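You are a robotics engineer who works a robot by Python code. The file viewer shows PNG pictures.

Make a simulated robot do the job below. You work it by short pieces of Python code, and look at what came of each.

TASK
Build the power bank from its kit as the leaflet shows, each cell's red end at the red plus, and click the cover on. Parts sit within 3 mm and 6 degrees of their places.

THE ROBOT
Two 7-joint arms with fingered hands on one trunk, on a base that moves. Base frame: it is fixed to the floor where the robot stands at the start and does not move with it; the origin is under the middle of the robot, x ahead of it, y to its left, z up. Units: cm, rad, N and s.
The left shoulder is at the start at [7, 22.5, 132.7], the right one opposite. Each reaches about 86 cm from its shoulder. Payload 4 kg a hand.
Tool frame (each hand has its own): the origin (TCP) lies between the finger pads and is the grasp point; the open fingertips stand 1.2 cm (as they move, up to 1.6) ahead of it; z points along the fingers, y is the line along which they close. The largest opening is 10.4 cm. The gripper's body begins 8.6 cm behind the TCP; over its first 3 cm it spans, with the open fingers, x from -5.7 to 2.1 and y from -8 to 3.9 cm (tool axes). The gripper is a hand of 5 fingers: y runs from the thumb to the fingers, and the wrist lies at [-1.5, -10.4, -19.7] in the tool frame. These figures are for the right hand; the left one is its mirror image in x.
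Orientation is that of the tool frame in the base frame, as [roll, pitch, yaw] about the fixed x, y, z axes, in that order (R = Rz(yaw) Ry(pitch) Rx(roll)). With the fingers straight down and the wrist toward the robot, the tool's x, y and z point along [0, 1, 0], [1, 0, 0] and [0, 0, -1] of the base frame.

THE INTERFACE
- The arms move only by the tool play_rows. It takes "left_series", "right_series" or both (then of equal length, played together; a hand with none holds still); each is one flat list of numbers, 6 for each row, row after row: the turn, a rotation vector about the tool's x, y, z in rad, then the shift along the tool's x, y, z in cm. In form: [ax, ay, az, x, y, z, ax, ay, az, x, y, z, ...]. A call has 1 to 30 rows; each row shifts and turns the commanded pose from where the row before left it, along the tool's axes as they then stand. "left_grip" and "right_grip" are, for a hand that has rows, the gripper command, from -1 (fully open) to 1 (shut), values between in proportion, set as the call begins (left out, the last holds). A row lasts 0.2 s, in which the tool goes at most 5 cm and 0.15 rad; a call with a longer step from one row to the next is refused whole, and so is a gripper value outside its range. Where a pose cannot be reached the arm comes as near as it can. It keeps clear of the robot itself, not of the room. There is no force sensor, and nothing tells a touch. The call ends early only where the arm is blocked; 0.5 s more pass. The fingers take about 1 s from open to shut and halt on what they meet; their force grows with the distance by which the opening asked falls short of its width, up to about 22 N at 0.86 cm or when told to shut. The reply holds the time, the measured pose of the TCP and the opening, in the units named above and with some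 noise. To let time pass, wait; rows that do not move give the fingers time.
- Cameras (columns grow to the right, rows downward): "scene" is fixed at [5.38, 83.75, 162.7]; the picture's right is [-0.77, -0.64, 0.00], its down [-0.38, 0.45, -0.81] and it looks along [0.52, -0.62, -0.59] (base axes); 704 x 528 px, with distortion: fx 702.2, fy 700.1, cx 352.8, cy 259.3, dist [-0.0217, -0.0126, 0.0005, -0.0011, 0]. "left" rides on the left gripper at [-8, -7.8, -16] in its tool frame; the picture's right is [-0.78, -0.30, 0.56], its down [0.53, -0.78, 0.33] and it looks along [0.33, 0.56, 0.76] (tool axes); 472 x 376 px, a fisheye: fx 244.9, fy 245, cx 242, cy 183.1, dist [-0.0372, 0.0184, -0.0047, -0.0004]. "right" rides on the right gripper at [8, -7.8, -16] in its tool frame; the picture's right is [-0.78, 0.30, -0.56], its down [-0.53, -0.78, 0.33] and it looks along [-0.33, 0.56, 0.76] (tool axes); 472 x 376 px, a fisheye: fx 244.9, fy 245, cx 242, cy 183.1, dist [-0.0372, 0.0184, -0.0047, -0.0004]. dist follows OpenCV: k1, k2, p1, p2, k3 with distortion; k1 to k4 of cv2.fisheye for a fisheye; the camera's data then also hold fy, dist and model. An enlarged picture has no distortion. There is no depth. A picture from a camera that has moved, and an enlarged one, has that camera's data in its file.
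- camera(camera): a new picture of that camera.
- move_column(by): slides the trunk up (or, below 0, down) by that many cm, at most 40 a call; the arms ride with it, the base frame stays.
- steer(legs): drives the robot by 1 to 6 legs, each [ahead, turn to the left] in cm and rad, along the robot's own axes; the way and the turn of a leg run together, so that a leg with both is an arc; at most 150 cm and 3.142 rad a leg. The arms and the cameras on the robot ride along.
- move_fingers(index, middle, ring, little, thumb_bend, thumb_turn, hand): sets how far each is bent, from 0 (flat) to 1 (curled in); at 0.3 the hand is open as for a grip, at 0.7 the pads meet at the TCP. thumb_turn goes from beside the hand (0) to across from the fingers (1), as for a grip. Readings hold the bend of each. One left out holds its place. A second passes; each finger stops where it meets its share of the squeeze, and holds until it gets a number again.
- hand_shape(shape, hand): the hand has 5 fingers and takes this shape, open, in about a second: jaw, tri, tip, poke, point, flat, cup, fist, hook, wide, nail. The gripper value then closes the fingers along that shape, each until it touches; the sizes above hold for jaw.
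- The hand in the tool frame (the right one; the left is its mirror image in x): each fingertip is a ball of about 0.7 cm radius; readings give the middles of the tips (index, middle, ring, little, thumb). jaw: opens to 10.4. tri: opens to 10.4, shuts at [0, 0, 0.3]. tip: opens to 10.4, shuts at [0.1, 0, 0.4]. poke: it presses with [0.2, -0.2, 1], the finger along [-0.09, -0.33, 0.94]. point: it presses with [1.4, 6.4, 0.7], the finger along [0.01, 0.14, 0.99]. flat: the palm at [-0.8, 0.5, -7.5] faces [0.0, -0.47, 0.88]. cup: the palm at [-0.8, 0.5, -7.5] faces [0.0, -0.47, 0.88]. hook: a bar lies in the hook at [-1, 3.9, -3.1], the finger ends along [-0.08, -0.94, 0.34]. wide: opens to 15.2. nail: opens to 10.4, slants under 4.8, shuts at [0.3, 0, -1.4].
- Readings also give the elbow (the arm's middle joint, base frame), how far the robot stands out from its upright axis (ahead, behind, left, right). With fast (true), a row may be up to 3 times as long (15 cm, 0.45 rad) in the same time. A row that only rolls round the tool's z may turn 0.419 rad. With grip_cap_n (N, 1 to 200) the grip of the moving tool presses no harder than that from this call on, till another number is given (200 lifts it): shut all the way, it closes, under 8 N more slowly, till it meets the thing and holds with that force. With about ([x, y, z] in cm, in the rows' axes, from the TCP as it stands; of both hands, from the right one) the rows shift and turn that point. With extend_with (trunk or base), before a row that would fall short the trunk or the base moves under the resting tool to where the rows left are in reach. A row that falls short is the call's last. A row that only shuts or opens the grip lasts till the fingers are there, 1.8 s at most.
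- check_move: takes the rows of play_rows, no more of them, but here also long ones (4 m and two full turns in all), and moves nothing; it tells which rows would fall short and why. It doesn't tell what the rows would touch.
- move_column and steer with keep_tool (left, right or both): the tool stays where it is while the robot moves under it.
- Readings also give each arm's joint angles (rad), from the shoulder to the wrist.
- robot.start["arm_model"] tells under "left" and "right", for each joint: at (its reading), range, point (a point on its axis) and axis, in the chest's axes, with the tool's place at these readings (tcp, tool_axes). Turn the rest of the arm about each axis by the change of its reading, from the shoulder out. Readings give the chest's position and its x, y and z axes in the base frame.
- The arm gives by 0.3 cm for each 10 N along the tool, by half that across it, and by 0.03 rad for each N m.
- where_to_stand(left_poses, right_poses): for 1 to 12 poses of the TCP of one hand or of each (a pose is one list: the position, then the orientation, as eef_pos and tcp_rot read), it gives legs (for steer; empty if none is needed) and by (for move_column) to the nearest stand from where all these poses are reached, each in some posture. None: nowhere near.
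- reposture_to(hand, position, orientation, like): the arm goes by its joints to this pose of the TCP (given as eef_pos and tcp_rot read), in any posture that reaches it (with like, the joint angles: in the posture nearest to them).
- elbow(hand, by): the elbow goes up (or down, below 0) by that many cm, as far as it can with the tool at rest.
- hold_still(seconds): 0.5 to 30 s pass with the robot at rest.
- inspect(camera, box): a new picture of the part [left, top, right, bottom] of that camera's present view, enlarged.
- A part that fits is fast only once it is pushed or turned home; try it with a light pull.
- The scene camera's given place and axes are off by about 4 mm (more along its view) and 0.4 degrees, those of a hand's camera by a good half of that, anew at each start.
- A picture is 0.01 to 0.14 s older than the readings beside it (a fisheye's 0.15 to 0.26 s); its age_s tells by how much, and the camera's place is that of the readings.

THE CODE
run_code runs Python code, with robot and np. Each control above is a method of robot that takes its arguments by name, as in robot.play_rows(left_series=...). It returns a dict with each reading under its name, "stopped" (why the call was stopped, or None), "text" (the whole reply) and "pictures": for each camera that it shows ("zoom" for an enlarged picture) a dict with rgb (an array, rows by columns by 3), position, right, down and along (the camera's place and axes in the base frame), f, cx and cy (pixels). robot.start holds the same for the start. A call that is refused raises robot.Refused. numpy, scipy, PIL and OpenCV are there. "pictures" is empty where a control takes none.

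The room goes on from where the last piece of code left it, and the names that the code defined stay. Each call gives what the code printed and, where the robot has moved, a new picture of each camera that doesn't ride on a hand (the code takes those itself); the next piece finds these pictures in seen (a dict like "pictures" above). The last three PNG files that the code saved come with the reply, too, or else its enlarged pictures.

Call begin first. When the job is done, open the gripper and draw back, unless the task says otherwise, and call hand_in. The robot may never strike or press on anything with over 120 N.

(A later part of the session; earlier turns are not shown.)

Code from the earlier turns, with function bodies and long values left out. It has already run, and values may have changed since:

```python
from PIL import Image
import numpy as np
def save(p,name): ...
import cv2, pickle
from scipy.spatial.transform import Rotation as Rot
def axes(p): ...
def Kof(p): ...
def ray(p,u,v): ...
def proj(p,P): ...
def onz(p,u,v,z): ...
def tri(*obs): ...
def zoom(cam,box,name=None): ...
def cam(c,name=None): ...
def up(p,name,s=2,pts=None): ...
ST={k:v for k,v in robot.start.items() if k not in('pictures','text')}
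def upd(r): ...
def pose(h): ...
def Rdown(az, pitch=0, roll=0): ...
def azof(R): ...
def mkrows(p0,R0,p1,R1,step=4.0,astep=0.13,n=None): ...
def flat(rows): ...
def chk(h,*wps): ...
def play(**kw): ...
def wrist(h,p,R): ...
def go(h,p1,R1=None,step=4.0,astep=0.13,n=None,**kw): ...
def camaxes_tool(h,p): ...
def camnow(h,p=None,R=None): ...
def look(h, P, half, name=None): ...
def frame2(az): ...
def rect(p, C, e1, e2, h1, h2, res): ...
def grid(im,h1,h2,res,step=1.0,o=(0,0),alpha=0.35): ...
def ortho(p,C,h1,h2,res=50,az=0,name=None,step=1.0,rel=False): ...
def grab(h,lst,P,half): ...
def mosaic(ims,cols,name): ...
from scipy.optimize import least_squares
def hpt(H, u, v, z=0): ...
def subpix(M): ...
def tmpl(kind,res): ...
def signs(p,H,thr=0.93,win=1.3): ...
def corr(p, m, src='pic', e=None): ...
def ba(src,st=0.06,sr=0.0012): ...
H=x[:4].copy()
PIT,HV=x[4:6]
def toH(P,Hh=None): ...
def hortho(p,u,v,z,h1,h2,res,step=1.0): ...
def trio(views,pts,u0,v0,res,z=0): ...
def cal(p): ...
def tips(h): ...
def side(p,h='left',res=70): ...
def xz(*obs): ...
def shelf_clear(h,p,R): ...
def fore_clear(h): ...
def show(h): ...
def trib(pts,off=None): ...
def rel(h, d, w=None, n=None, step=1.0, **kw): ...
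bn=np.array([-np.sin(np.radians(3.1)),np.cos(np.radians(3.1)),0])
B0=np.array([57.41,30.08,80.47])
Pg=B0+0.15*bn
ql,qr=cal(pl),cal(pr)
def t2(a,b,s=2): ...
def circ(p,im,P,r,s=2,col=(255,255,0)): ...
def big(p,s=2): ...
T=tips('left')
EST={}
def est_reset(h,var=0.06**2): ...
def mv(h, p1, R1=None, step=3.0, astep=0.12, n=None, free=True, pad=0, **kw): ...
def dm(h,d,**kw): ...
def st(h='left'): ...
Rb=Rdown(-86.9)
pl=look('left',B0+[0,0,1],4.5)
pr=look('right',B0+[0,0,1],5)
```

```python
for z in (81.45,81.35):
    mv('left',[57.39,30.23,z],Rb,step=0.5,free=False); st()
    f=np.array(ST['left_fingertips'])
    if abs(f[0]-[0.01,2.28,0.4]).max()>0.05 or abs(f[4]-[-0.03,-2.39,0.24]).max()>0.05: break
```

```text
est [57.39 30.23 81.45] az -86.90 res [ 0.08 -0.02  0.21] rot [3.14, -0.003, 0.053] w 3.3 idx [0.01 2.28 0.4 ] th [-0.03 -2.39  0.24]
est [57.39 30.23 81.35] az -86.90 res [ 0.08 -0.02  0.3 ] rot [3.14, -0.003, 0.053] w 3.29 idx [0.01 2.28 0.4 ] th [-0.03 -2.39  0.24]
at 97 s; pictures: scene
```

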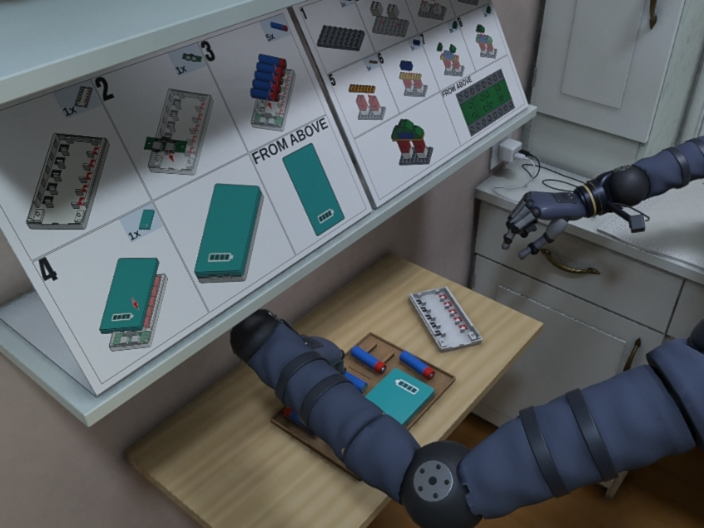

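```python
mv('left',[57.39,30.23,81.64],Rb,step=0.5,free=False); st()
r=play(left_series=[0]*6,left_grip=1.0,grip_cap_n=5); st()
r=play(left_series=[0]*18); st()
pl=look('left',B0+[0,0,1],4.5); up(pl,'a.png')
pr=look('right',B0+[0,0,1],5); up(pr,'b.png')
```

```text
est [57.39 30.23 81.64] az -86.90 res [ 0.09 -0.02  0.  ] rot [3.14, -0.003, 0.053] w 3.02 idx [-0.12  1.86  0.33] th [-0.07 -1.78  0.11]
est [57.39 30.23 81.64] az -86.90 res [ 0.09 -0.02  0.  ] rot [3.14, -0.003, 0.053] w 1.29 idx [0.   1.8  0.57] th [ 0.13 -1.84  0.39]
est [57.39 30.23 81.64] az -86.90 res [ 0.09 -0.02  0.  ] rot [3.138, -0.003, 0.053] w 1.78 idx [0.08 1.73 0.46] th [-0.03 -1.65  0.34]
at 101 s; pictures: scene, a.png, b.png
```

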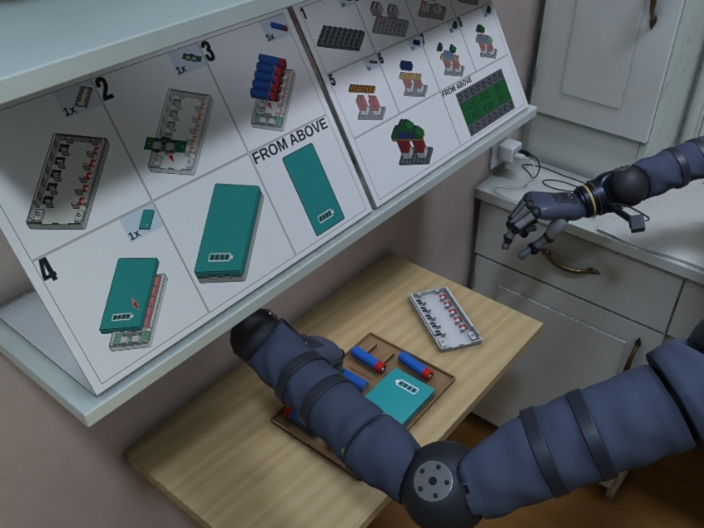

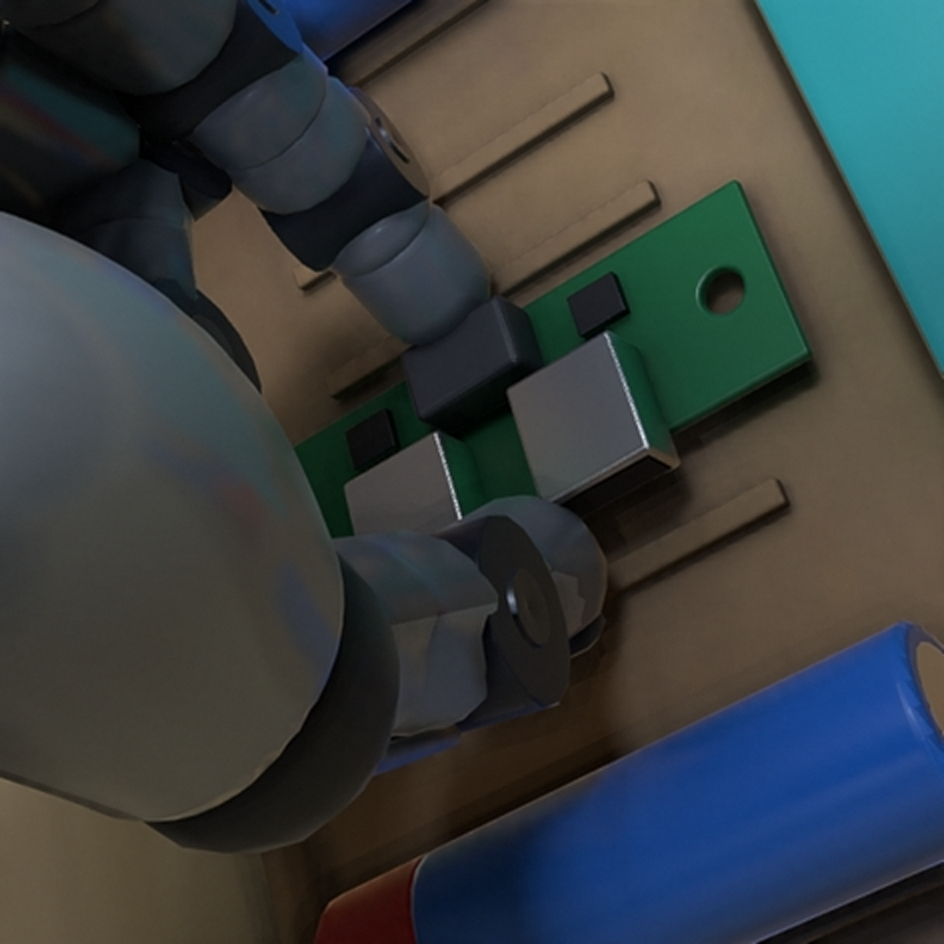

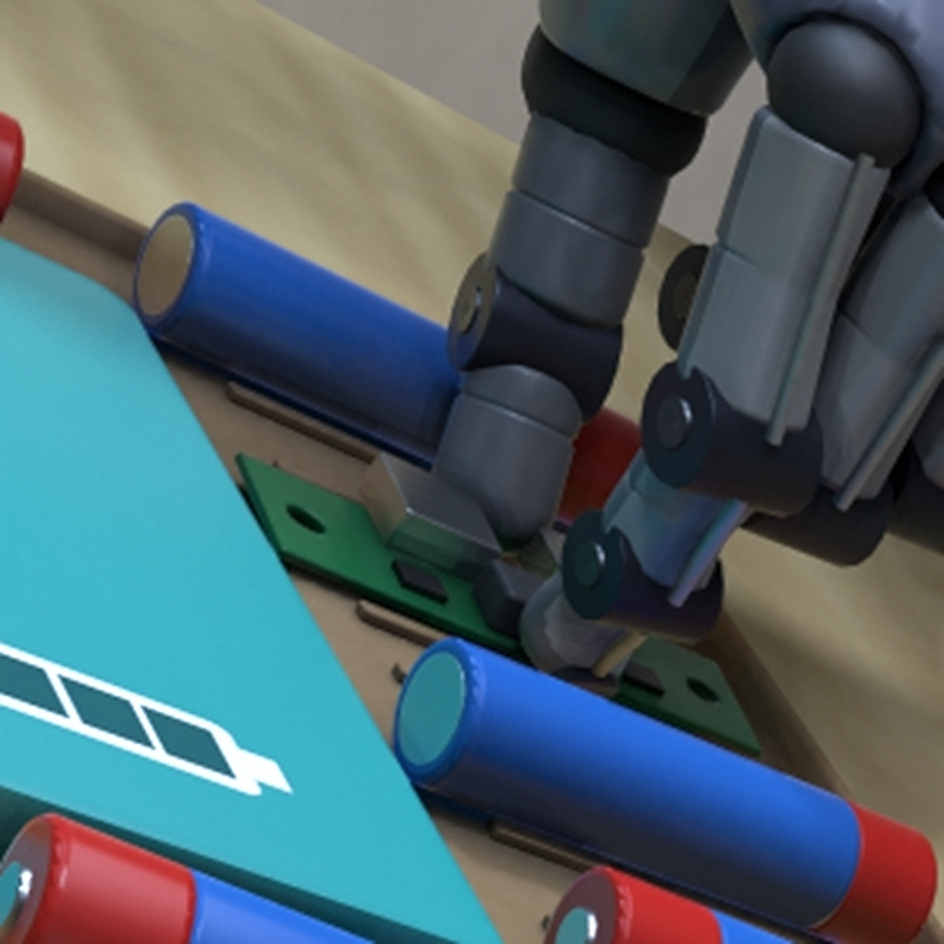

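```python
mv('left',[57.39,30.23,82.4],Rb,step=0.4); st()
mv('left',[57.39,30.23,84.2],Rb,step=0.8); st()
P=pose('left')[0]
pl=look('left',P+[0,0,-1],4.5); up(pl,'a.png')
pr=look('right',P+[0,0,-1],5); up(pr,'b.png')
```

```text
est [57.414 30.263 82.388] az -86.93 res [ 0.1   0.14 -0.05] rot [3.14, -0.003, 0.053] w 1.99 idx [-0.06  1.74  0.34] th [-0.03 -1.65  0.34]
est [57.378 30.261 84.21 ] az -86.93 res [-0.05  0.13  0.04] rot [3.14, -0.003, 0.053] w 1.99 idx [-0.06  1.74  0.34] th [-0.03 -1.65  0.34]
at 106 s; pictures: scene, a.png, b.png
```

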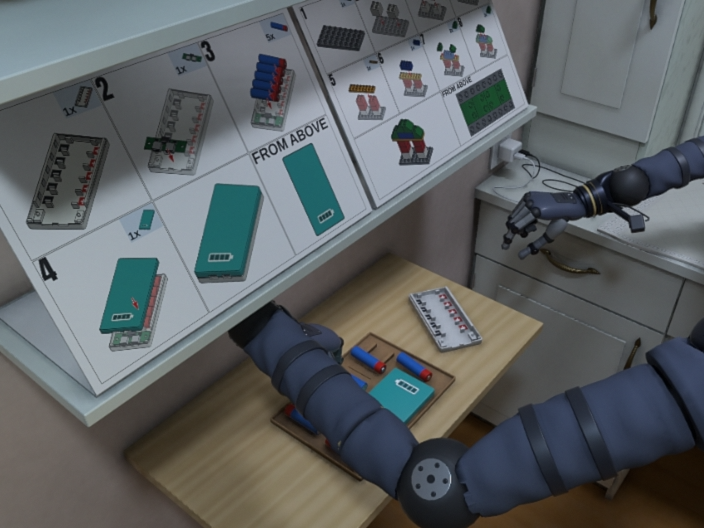

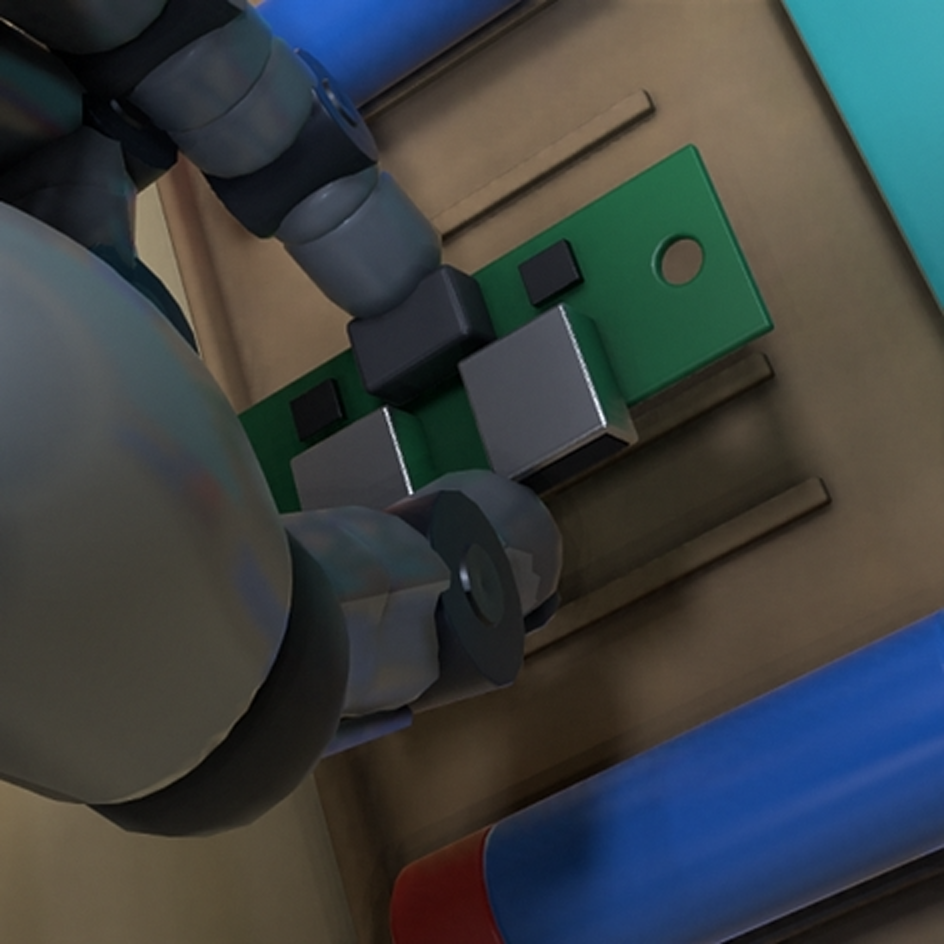

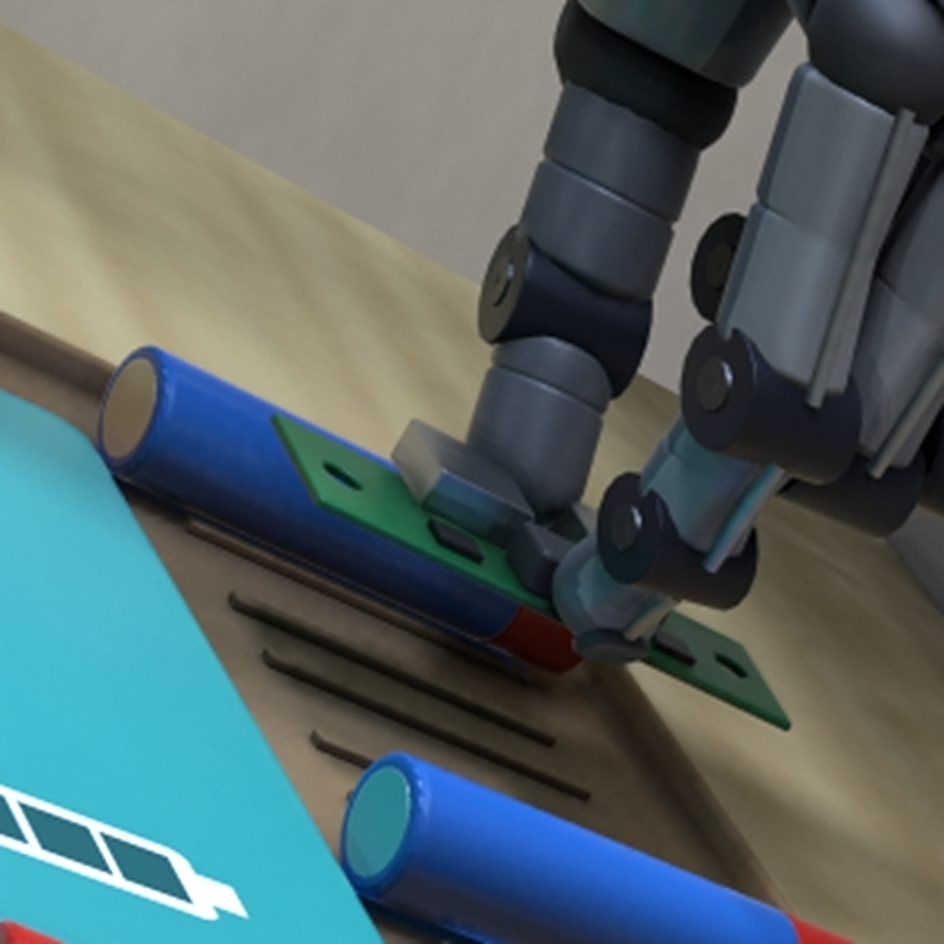

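```python
mv('left',[57.39,30.23,85.0],Rb,step=0.8)
Rh=Rdown(H[2])
tgt=hpt(H,-5.79-0.15,0,0); print(tgt)
mv('left',[52,16,85.3],Rdown(-55),step=2,astep=0.08); show('left')
mv('left',[tgt[0],tgt[1],84.3],Rh,step=2,astep=0.08); show('left'); st()
mv('right',[55,-14,84.5],Rdown(50,-35),step=2); show('right')
P=pose('left')[0]
pl=look('left',P+[0,0,-2],5); up(pl,'a.png')
pr=look('right',P+[0,0,-2],5); up(pr,'b.png')
```

```text
[49.475  4.694 80.243]
left [52.12 15.98 85.23] az -55.39 z [ 0.002 -0.001 -1.   ] w 1.99 elbow [23.69, 44.61, 98.58] q [0.712, 0.78, -0.752, 1.847, 1.18, -1.197, -0.225] clr 2.8 4.9 t 108.8
left [49.52  4.61 84.35] az -31.56 z [-0.003  0.001 -1.   ] w 1.99 elbow [26.83, 36.37, 93.15] q [0.679, 0.483, -0.89, 2.002, 0.569, -1.41, 0.506] clr 8.1 9.7 t 110.5
est [49.512  4.626 84.341] az -31.58 res [ 0.045 -0.084  0.05 ] rot [-3.139, 0.001, 1.02] w 1.99 idx [-0.06  1.74  0.34] th [-0.03 -1.65  0.34]
right [ 54.78 -14.05  84.51] az 50.08 z [ 0.373  0.438 -0.818] w 2.66 elbow [22.15, -50.03, 105.78] q [0.974, 1.051, -1.48, 1.822, 0.031, 0.047, 1.115] clr 13.7 13.9 t 112.2
at 112 s; pictures: scene, a.png, b.png
```

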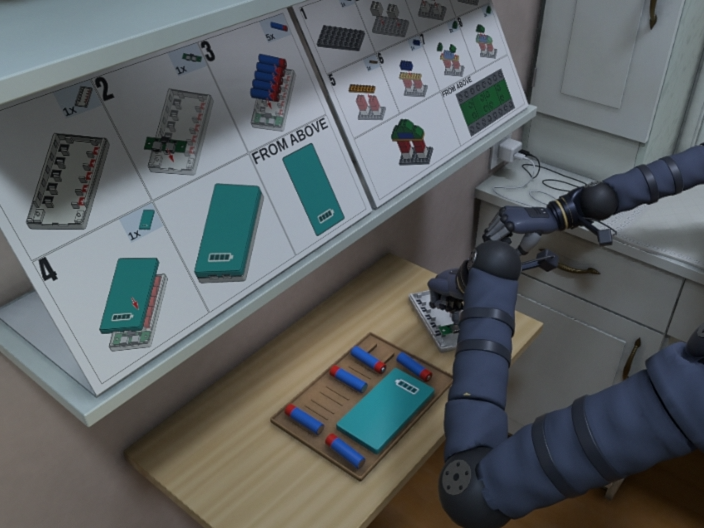

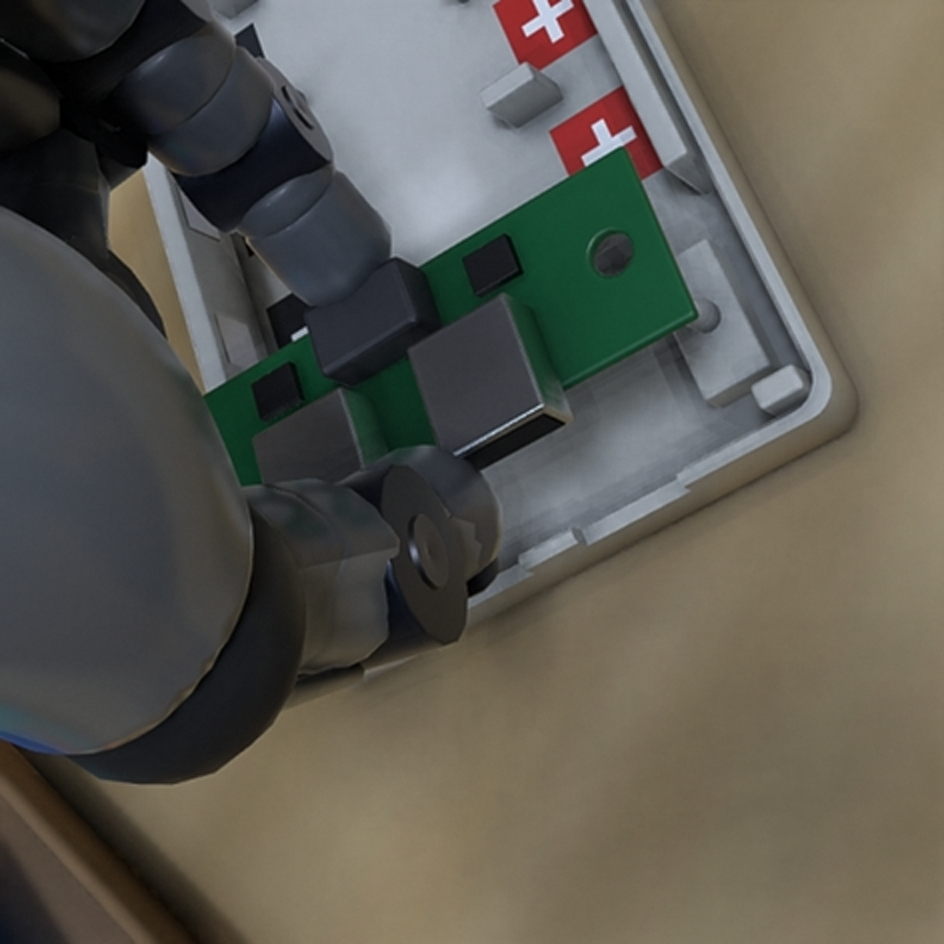

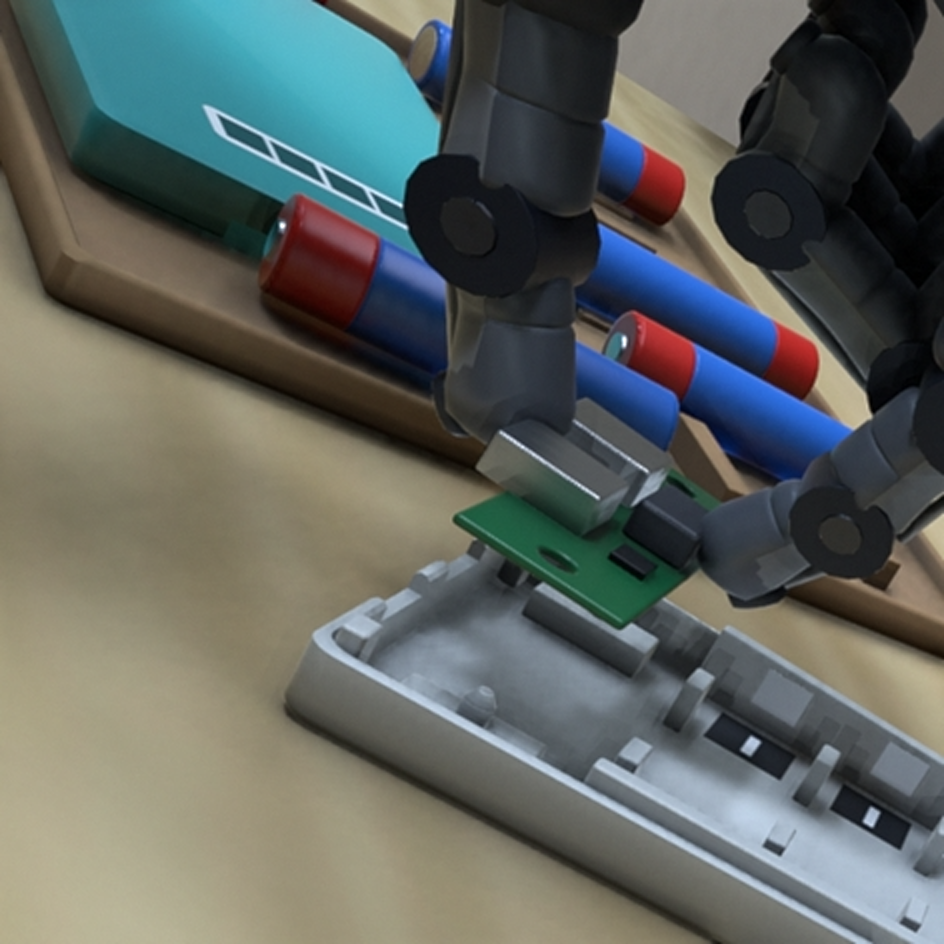

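```python
def boxe(u0,u1,v0,v1,z0,z1):
    E=[]
    for z in {z0,z1}: E+=[[(u0,v0,z),(u1,v0,z)],[(u1,v0,z),(u1,v1,z)],[(u1,v1,z),(u0,v1,z)],[(u0,v1,z),(u0,v0,z)]]
    if z0!=z1: E+=[[(u,v,z0),(u,v,z1)] for u in(u0,u1) for v in(v0,v1)]
    return E
def ring(c,r,ax=2,n=16):
    t=np.linspace(0,2*np.pi,n+1); i,j=[(1,2),(0,2),(0,1)][ax]; P=np.tile(np.array(c,float),(n+1,1)); P[:,i]+=r*np.cos(t);P[:,j]+=r*np.sin(t)
    return [[tuple(P[k]),tuple(P[k+1])] for k in range(n)]
SL=[1.55+(i-2)*PIT for i in range(5)]
HM=[]
for s in(-1,1):
    HM+=boxe(-6.67,-4.9,s*2.35,s*3.23,0.48,0.48)+[[(-5.79,s*2.79,0.48),(-5.79,s*2.79,1.03)]]+ring((-5.79,s*2.79,0.48),0.19)
    HM+=boxe(-7.33,-7.05,s*3.11,s*3.68,1.22,1.22)+boxe(-4.17,7.4,s*3.33,s*3.66,1.21,1.21)
    for i in range(6): uu=1.55+(i-2.5)*PIT; HM+=boxe(uu-.14,uu+.14,s*1.4,s*2.19,0.855,0.855)
    for uu in SL: HM+=boxe(uu-.655,uu+.655,s*HV-.645,s*HV+.645,0,0)
HM+=boxe(-7.53,7.53,-3.89,3.89,0.94,0.94)
BM=boxe(-1.08,1.08,-3.38,3.38,0,0)+ring((0,2.79,0),0.26)+ring((0,-2.79,0),0.26)+boxe(-1.46,-0.03,0.45,1.77,0.69,0.69)+boxe(-1.46,-0.03,-1.77,-0.45,0.69,0.69)
def HR(Hh=None):
    Hh=H if Hh is None else Hh
    e1,e2=frame2(Hh[2]); return np.array([Hh[0],Hh[1],Hh[3]]),np.stack([e1,e2,[0,0,1.]],1)
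def draw(q,im,M,o,R,col,s=2):
    P=np.array(M,float).reshape(-1,3)@R.T+o; uv=((proj(q,P)+.5)*s-.5).reshape(-1,2,2)
    for a,b in uv:
        if np.abs([a,b]).max()<1e4: cv2.line(im,tuple(int(t) for t in a*16),tuple(int(t) for t in b*16),col,1,cv2.LINE_AA,4)
def px(a,s=2): return (np.array(a,float)+.5)/s-.5
def fitobj(views,x0,objpts,free_cam=True):
    # views: list of (q, housing corr [(uvz,pix)], object corr [(uvz,pix)]) ; object pose in housing frame
    o,R=HR()
    def f(x):
        r=[]; Ro=Rot.from_rotvec(x[3:6]).as_matrix()
        for k,(q,hc,oc) in enumerate(views):
            e=x[6+6*k:12+6*k]; qq=corr(q,np.zeros(6),'pic',e)
            for X,uv in hc: r+=list((proj(qq,o+R@np.array(X))[0]-px(uv))/0.8)
            for X,uv in oc: r+=list((proj(qq,o+R@(x[:3]+Ro@np.array(X)))[0]-px(uv))/0.8)
            r+=list(e[:3]/0.08)+list(e[3:]/0.0015)
        return np.array(r)
    s=least_squares(f,np.concatenate([x0,np.zeros(6*len(views))]),loss='soft_l1'); x=s.x
    qs=[corr(v[0],np.zeros(6),'pic',x[6+6*k:12+6*k]) for k,v in enumerate(views)]
    print('pos',x[:3],'rot deg',np.degrees(x[3:6]),'rms px',np.sqrt(np.mean(s.fun**2))*0.8,'cam e',x[6:].reshape(-1,6)[:,:3].ravel())
    return x[:6],qs
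def overlay(q,name,obj=None,M=None):
    im=big(q); o,R=HR(); draw(q,im,HM,o,R,(255,255,0))
    if obj is not None: draw(q,im,M,o+R@obj[:3],R@Rot.from_rotvec(obj[3:6]).as_matrix(),(255,0,255))
    Image.fromarray(im).save(name)
ql,qr=cal(pl),cal(pr)
views=[(ql,[((SL[1],-HV,0),(548,11)),((-4.9,-3.23,.48),(704,238)),((-7.05,-3.11,1.22),(752,386))],
 [((1.08,-3.38,0),(627,147)),((-1.08,-3.38,0),(697,314)),((0,-2.79,0),(609,253)),((-.03,-1.77,.69),(503,293)),((-.03,-.45,.69),(407,349)),((-1.46,-1.77,.69),(545,404)),((-.03,.45,.69),(339,387)),((-.03,1.77,.69),(253,437))]),
 (qr,[((SL[0],HV,0),(751,746)),((SL[1],HV,0),(871,817)),((-5.79,-2.79,1.0),(484,690))],
 [((-1.08,-3.38,0),(454,516)),((1.08,-3.38,0),(619,620)),((0,-2.79,0),(558,559)),((0,2.79,0),(682,487)),((-1.46,-1.77,.69),(499,430)),((-.03,-1.77,.69),(601,499)),((-1.46,1.77,.69),(581,398)),((-.03,1.77,.69),(671,457))])]
xb,qs=fitobj(views,[-5.8,0,3,0,0,0],None)
overlay(qs[0],'a.png',xb,BM);overlay(qs[1],'b.png',xb,BM)
print(toH(EST['left']['p']))
```

```text
pos [-5.758 -0.068  3.17 ] rot deg [-1.126  1.219 -0.416] rms px 1.3040390986817183 cam e [-0.05   0.004  0.068 -0.031 -0.006  0.002]
[-5.873 -0.038  4.097]
at 112 s; pictures: a.png, b.png
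```

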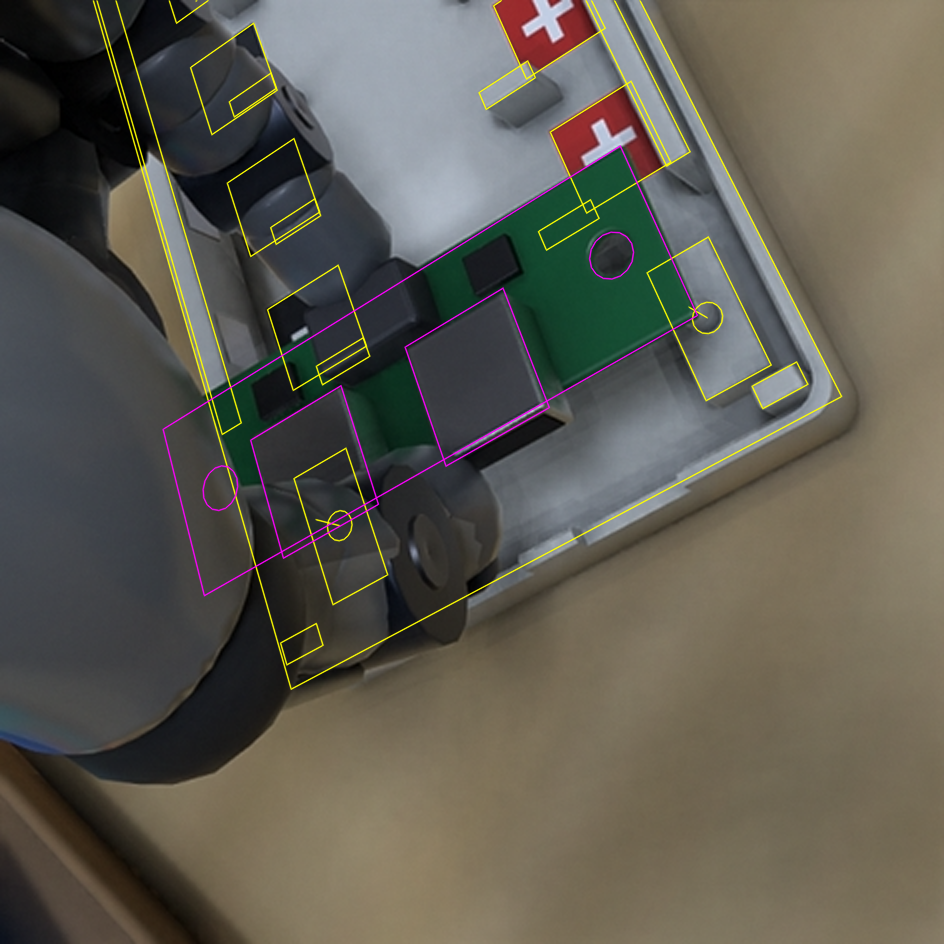

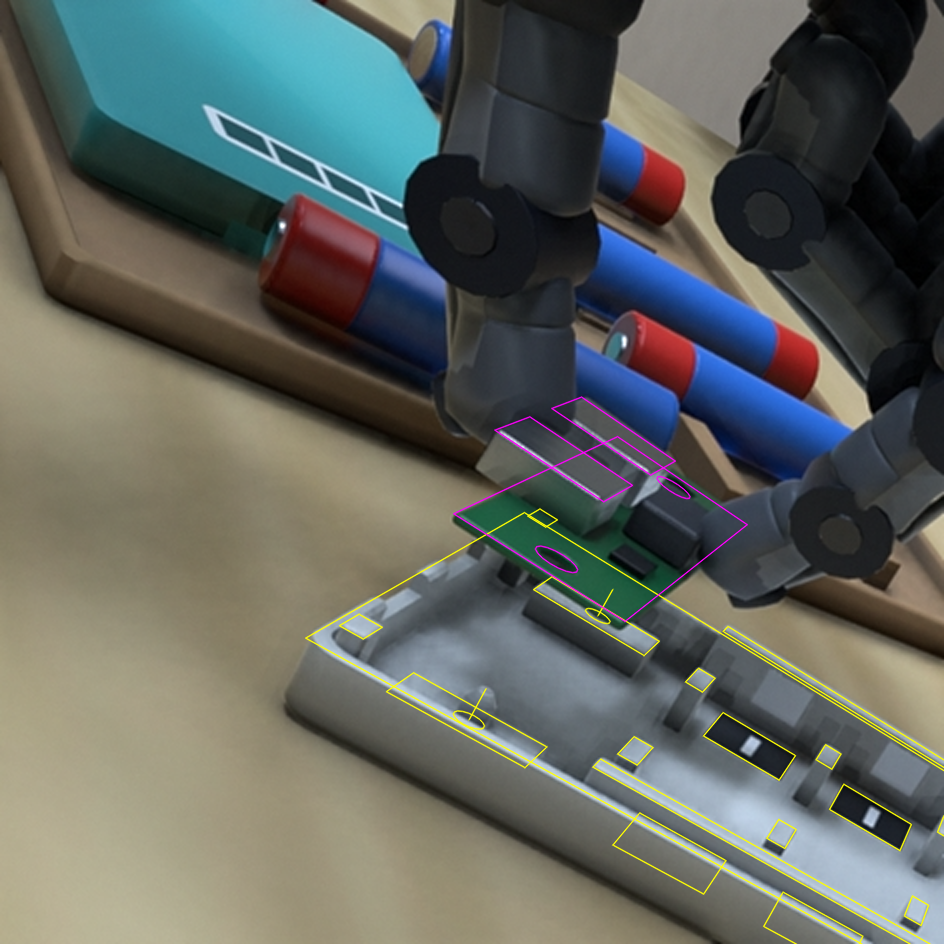

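```python
def place(h,obj,target,rot=(0,0,0),gain=1.0,**kw):
    # obj: present object pose in housing frame; moves tool so object goes to target
    o,R=HR(); E=EST[h]
    Po=o+R@obj[:3]; Pt=o+R@np.array(target,float)
    dR=Rot.from_rotvec(np.radians(rot))*Rot.from_rotvec(obj[3:6]).inv()
    dR=R@Rot.from_rotvec(dR.as_rotvec()*gain).as_matrix()@R.T
    return mv(h,Pt+dR@(E['p']-Po),dR@E['R'],**kw)
place('left',xb,[-5.79,0,1.55],gain=0.8,step=0.5); st(); print(toH(EST['left']['p']))
P=hpt(H,-5.5,-0.8,1)
pl=look('left',P,4.0); pr=look('right',P,4.0); ql,qr=cal(pl),cal(pr)
up(pl,'a.png');up(pr,'b.png')
xp=np.array([-5.79,0,1.55,0,0,0]); overlay(ql,'c.png',xp,BM)
```

```text
est [49.49   4.731 82.724] az -31.46 res [-0.019  0.074  0.011] rot [3.129, -0.011, 1.019] w 1.99 idx [-0.06  1.74  0.34] th [-0.03 -1.65  0.34]
[-5.947  0.039  2.481]
at 113 s; pictures: scene, a.png, b.png, c.png
```

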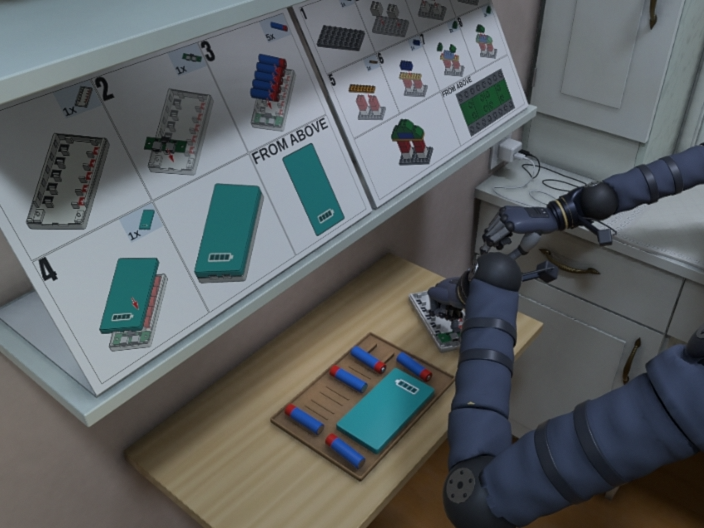

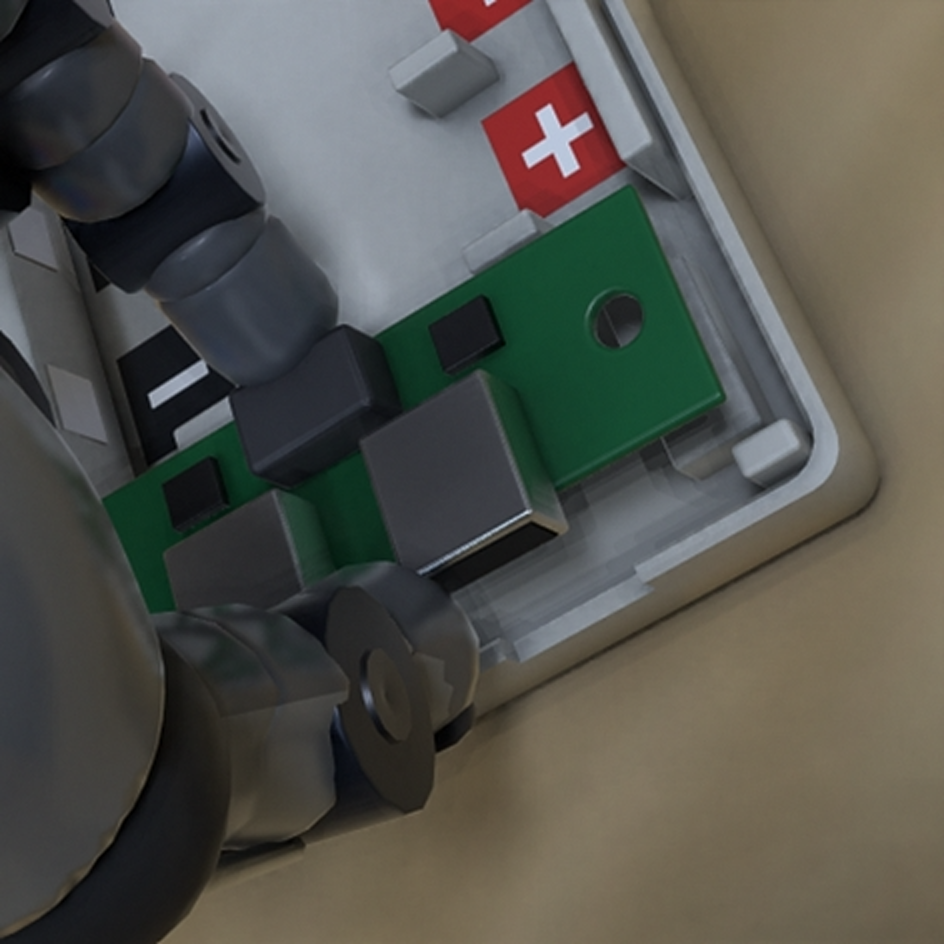

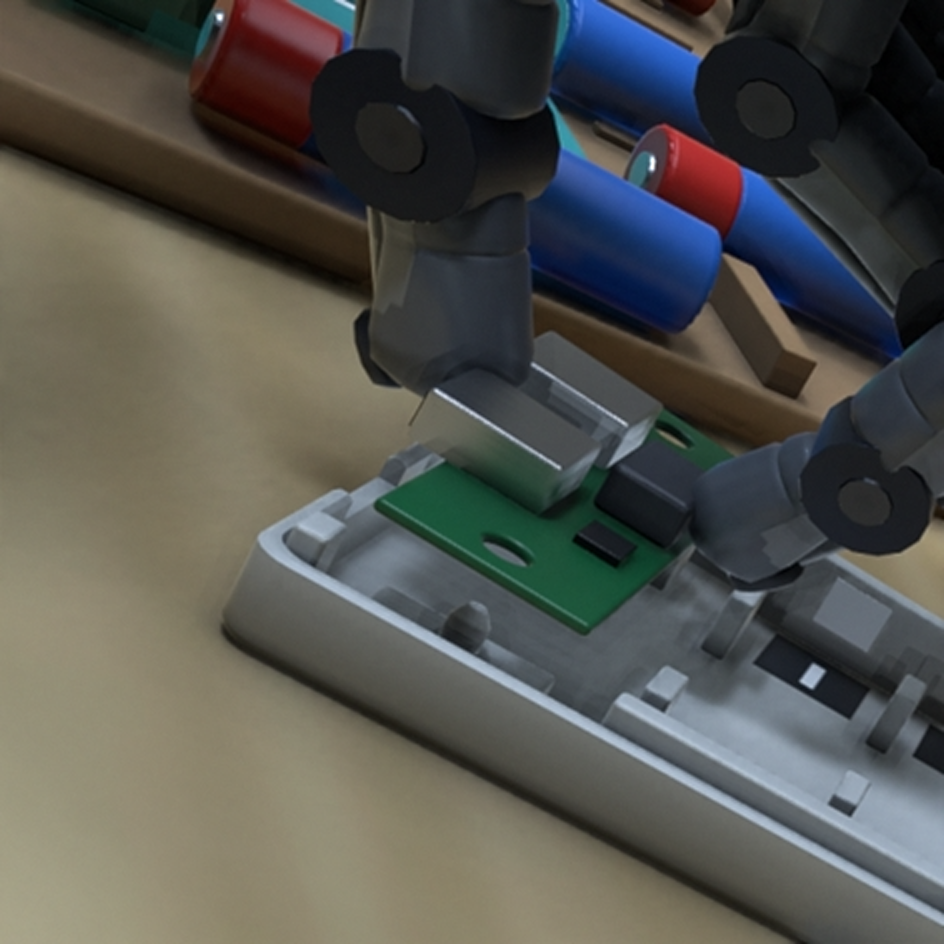

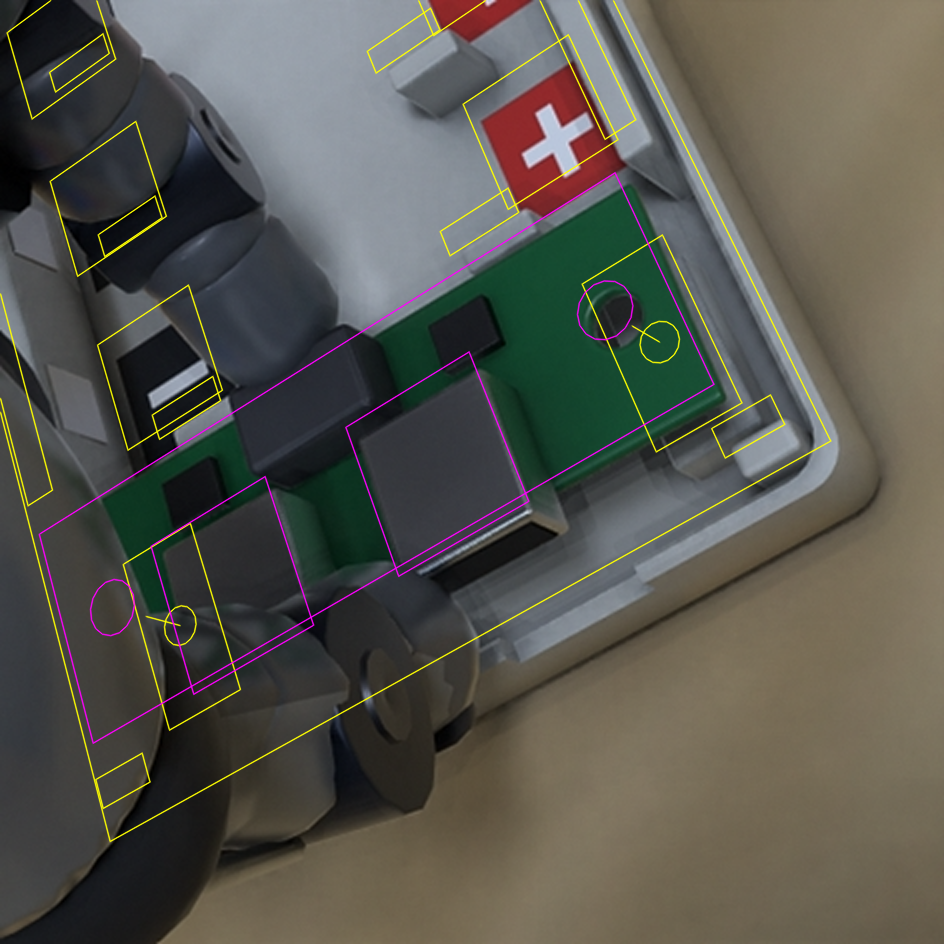

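```python
upd(robot.hold_still(seconds=0.6)); st(); print(toH(pose('left')[0]))
pl=look('left',P,4.0); pr=look('right',P,4.0); ql,qr=cal(pl),cal(pr)
up(pl,'a.png');up(pr,'b.png')
overlay(ql,'c.png',xp,BM)
```

```text
est [49.49   4.731 82.724] az -31.46 res [-0.019  0.074  0.011] rot [3.129, -0.011, 1.02] w 1.99 idx [-0.06  1.74  0.34] th [-0.03 -1.65  0.34]
[-5.962  0.064  2.507]
at 114 s; pictures: scene, a.png, b.png, c.png
```

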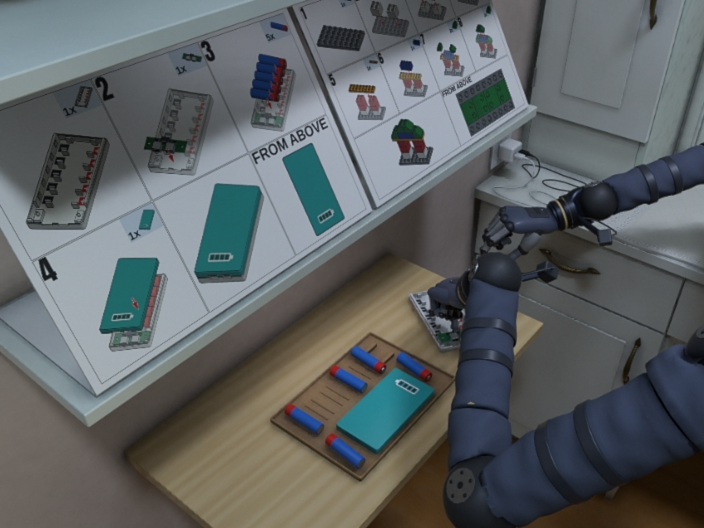

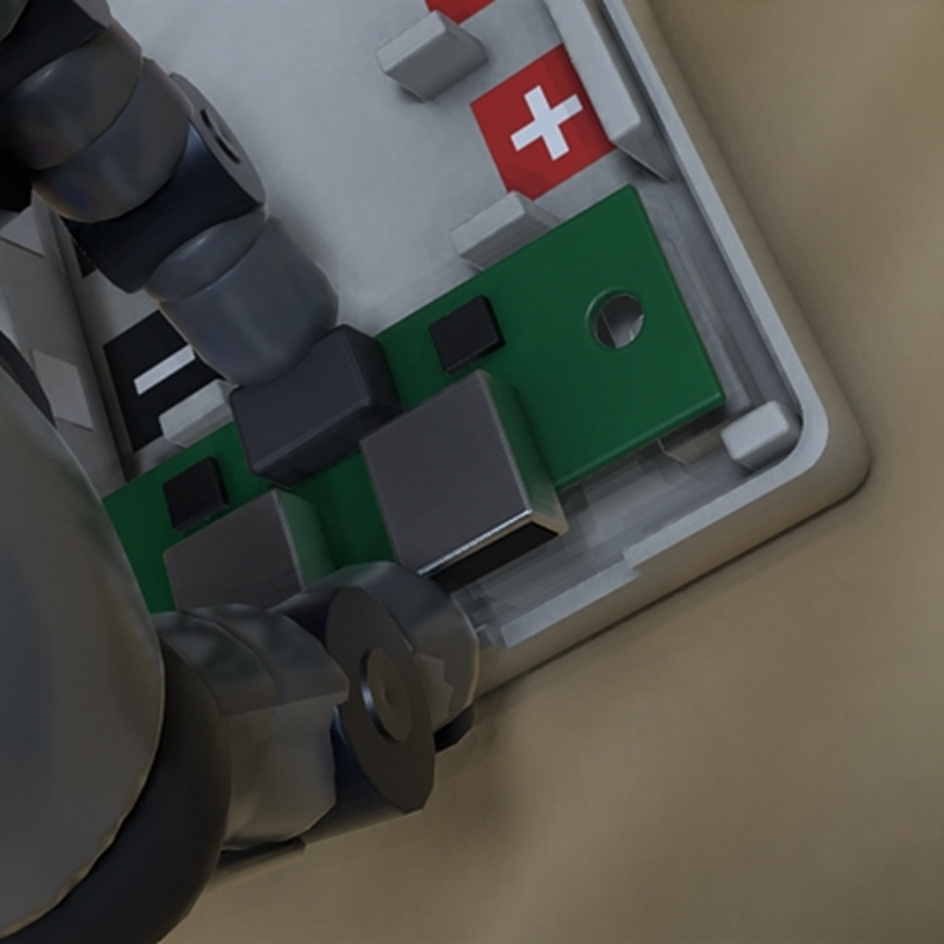

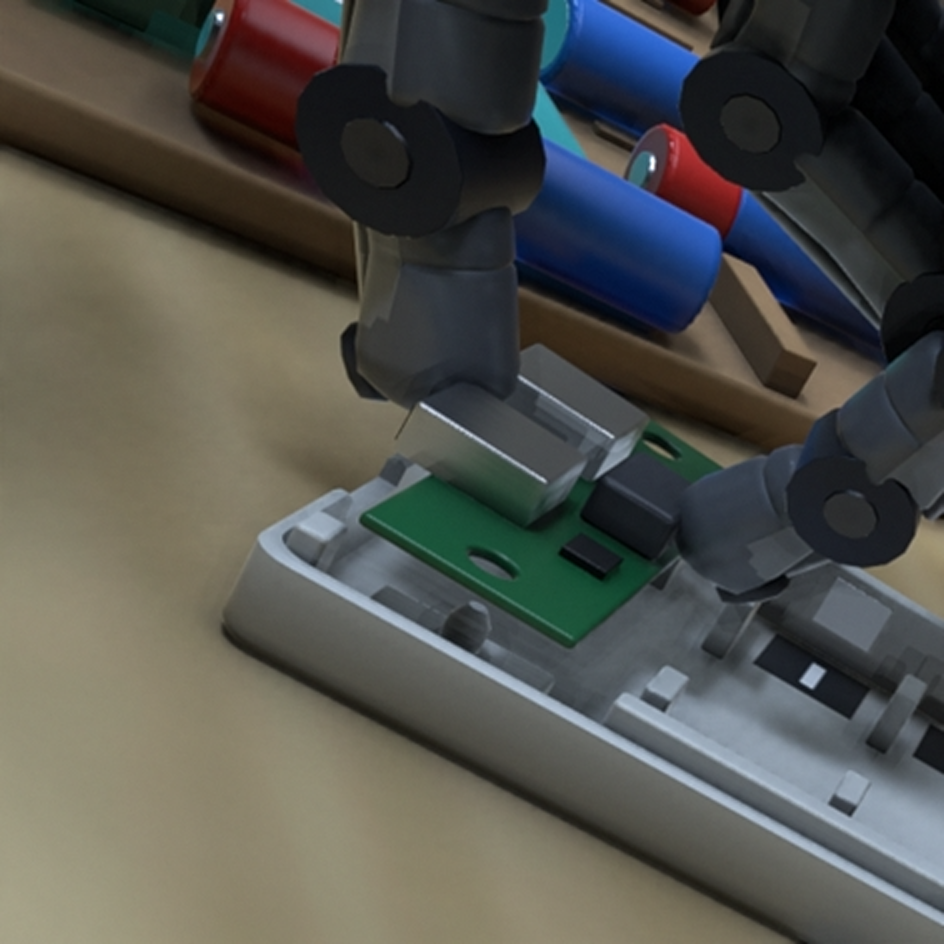

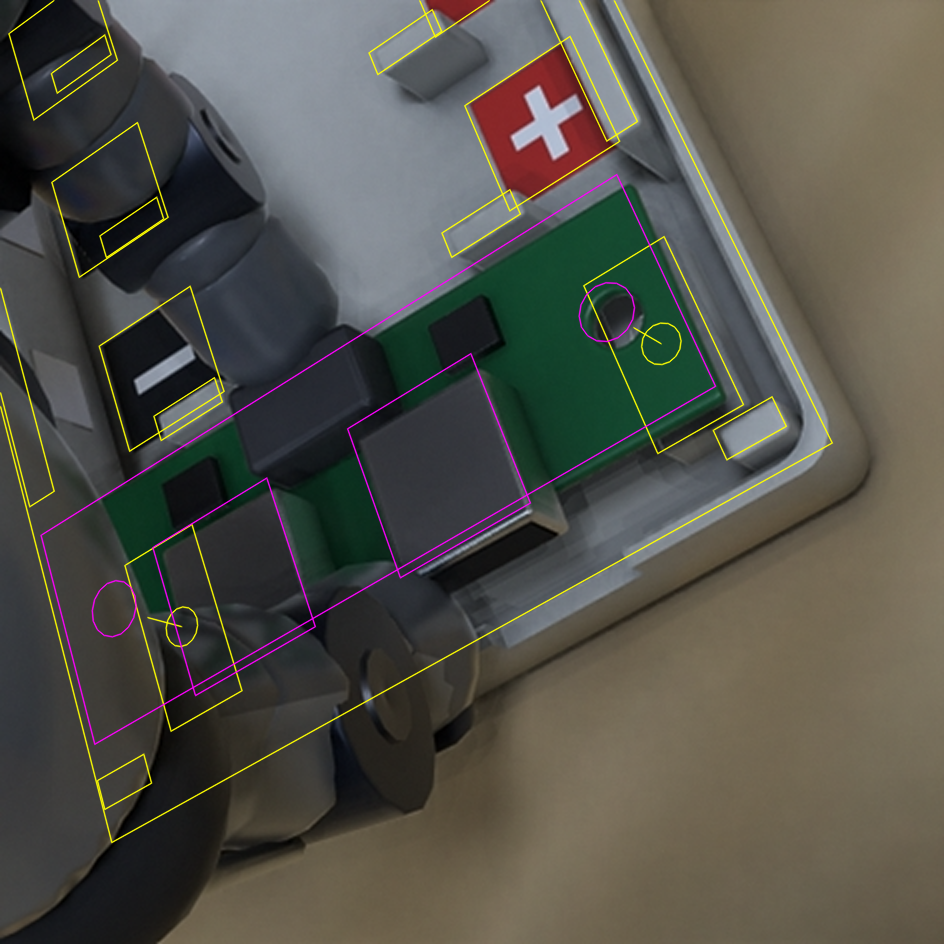

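```python
views=[(ql,[((SL[0],-HV,0),(546,122)),((SL[0],HV,0),(164,371)),((SL[0]+.655,-HV+.645,0),(471,103)),((-7.05,-3.11,1.22),(721,432)),((SL[0]+.655,HV+.645,0),(104,345))],
 [((1.08,-3.38,0),(631,184)),((-1.08,-3.38,0),(724,397)),((0,-2.79,0),(614,319)),((-.03,-1.77,.69),(480,368)),((-.03,-.45,.69),(360,440)),((-1.46,-1.77,.69),(531,511)),((-.03,.45,.69),(274,489)),((-.03,1.77,.69),(164,551))]),
 (qr,[((SL[0],HV,0),(812,675)),((-5.79,-2.79,1.03),(475,604)),((-3.85-.14,-1.8,.855),(667,682))],
 [((-1.08,-3.38,0),(361,516)),((1.08,-3.38,0),(571,641)),((0,-2.79,0),(492,563)),((0,2.79,0),(660,445)),((-1.46,-1.77,.69),(420,402)),((-.03,-1.77,.69),(549,483)),((-1.46,1.77,.69),(538,344)),((-.03,1.77,.69),(648,417))])]
xb,qs=fitobj(views,[-5.8,0,1.5,0,0,0],None)
overlay(qs[0],'a.png',xb,BM);overlay(qs[1],'b.png',xb,BM)
```

```text
pos [-5.84   0.024  1.513] rot deg [-0.022  1.389 -0.544] rms px 1.2044947423841037 cam e [ 0.066  0.016 -0.001 -0.049  0.063  0.059]
at 114 s; pictures: a.png, b.png
```

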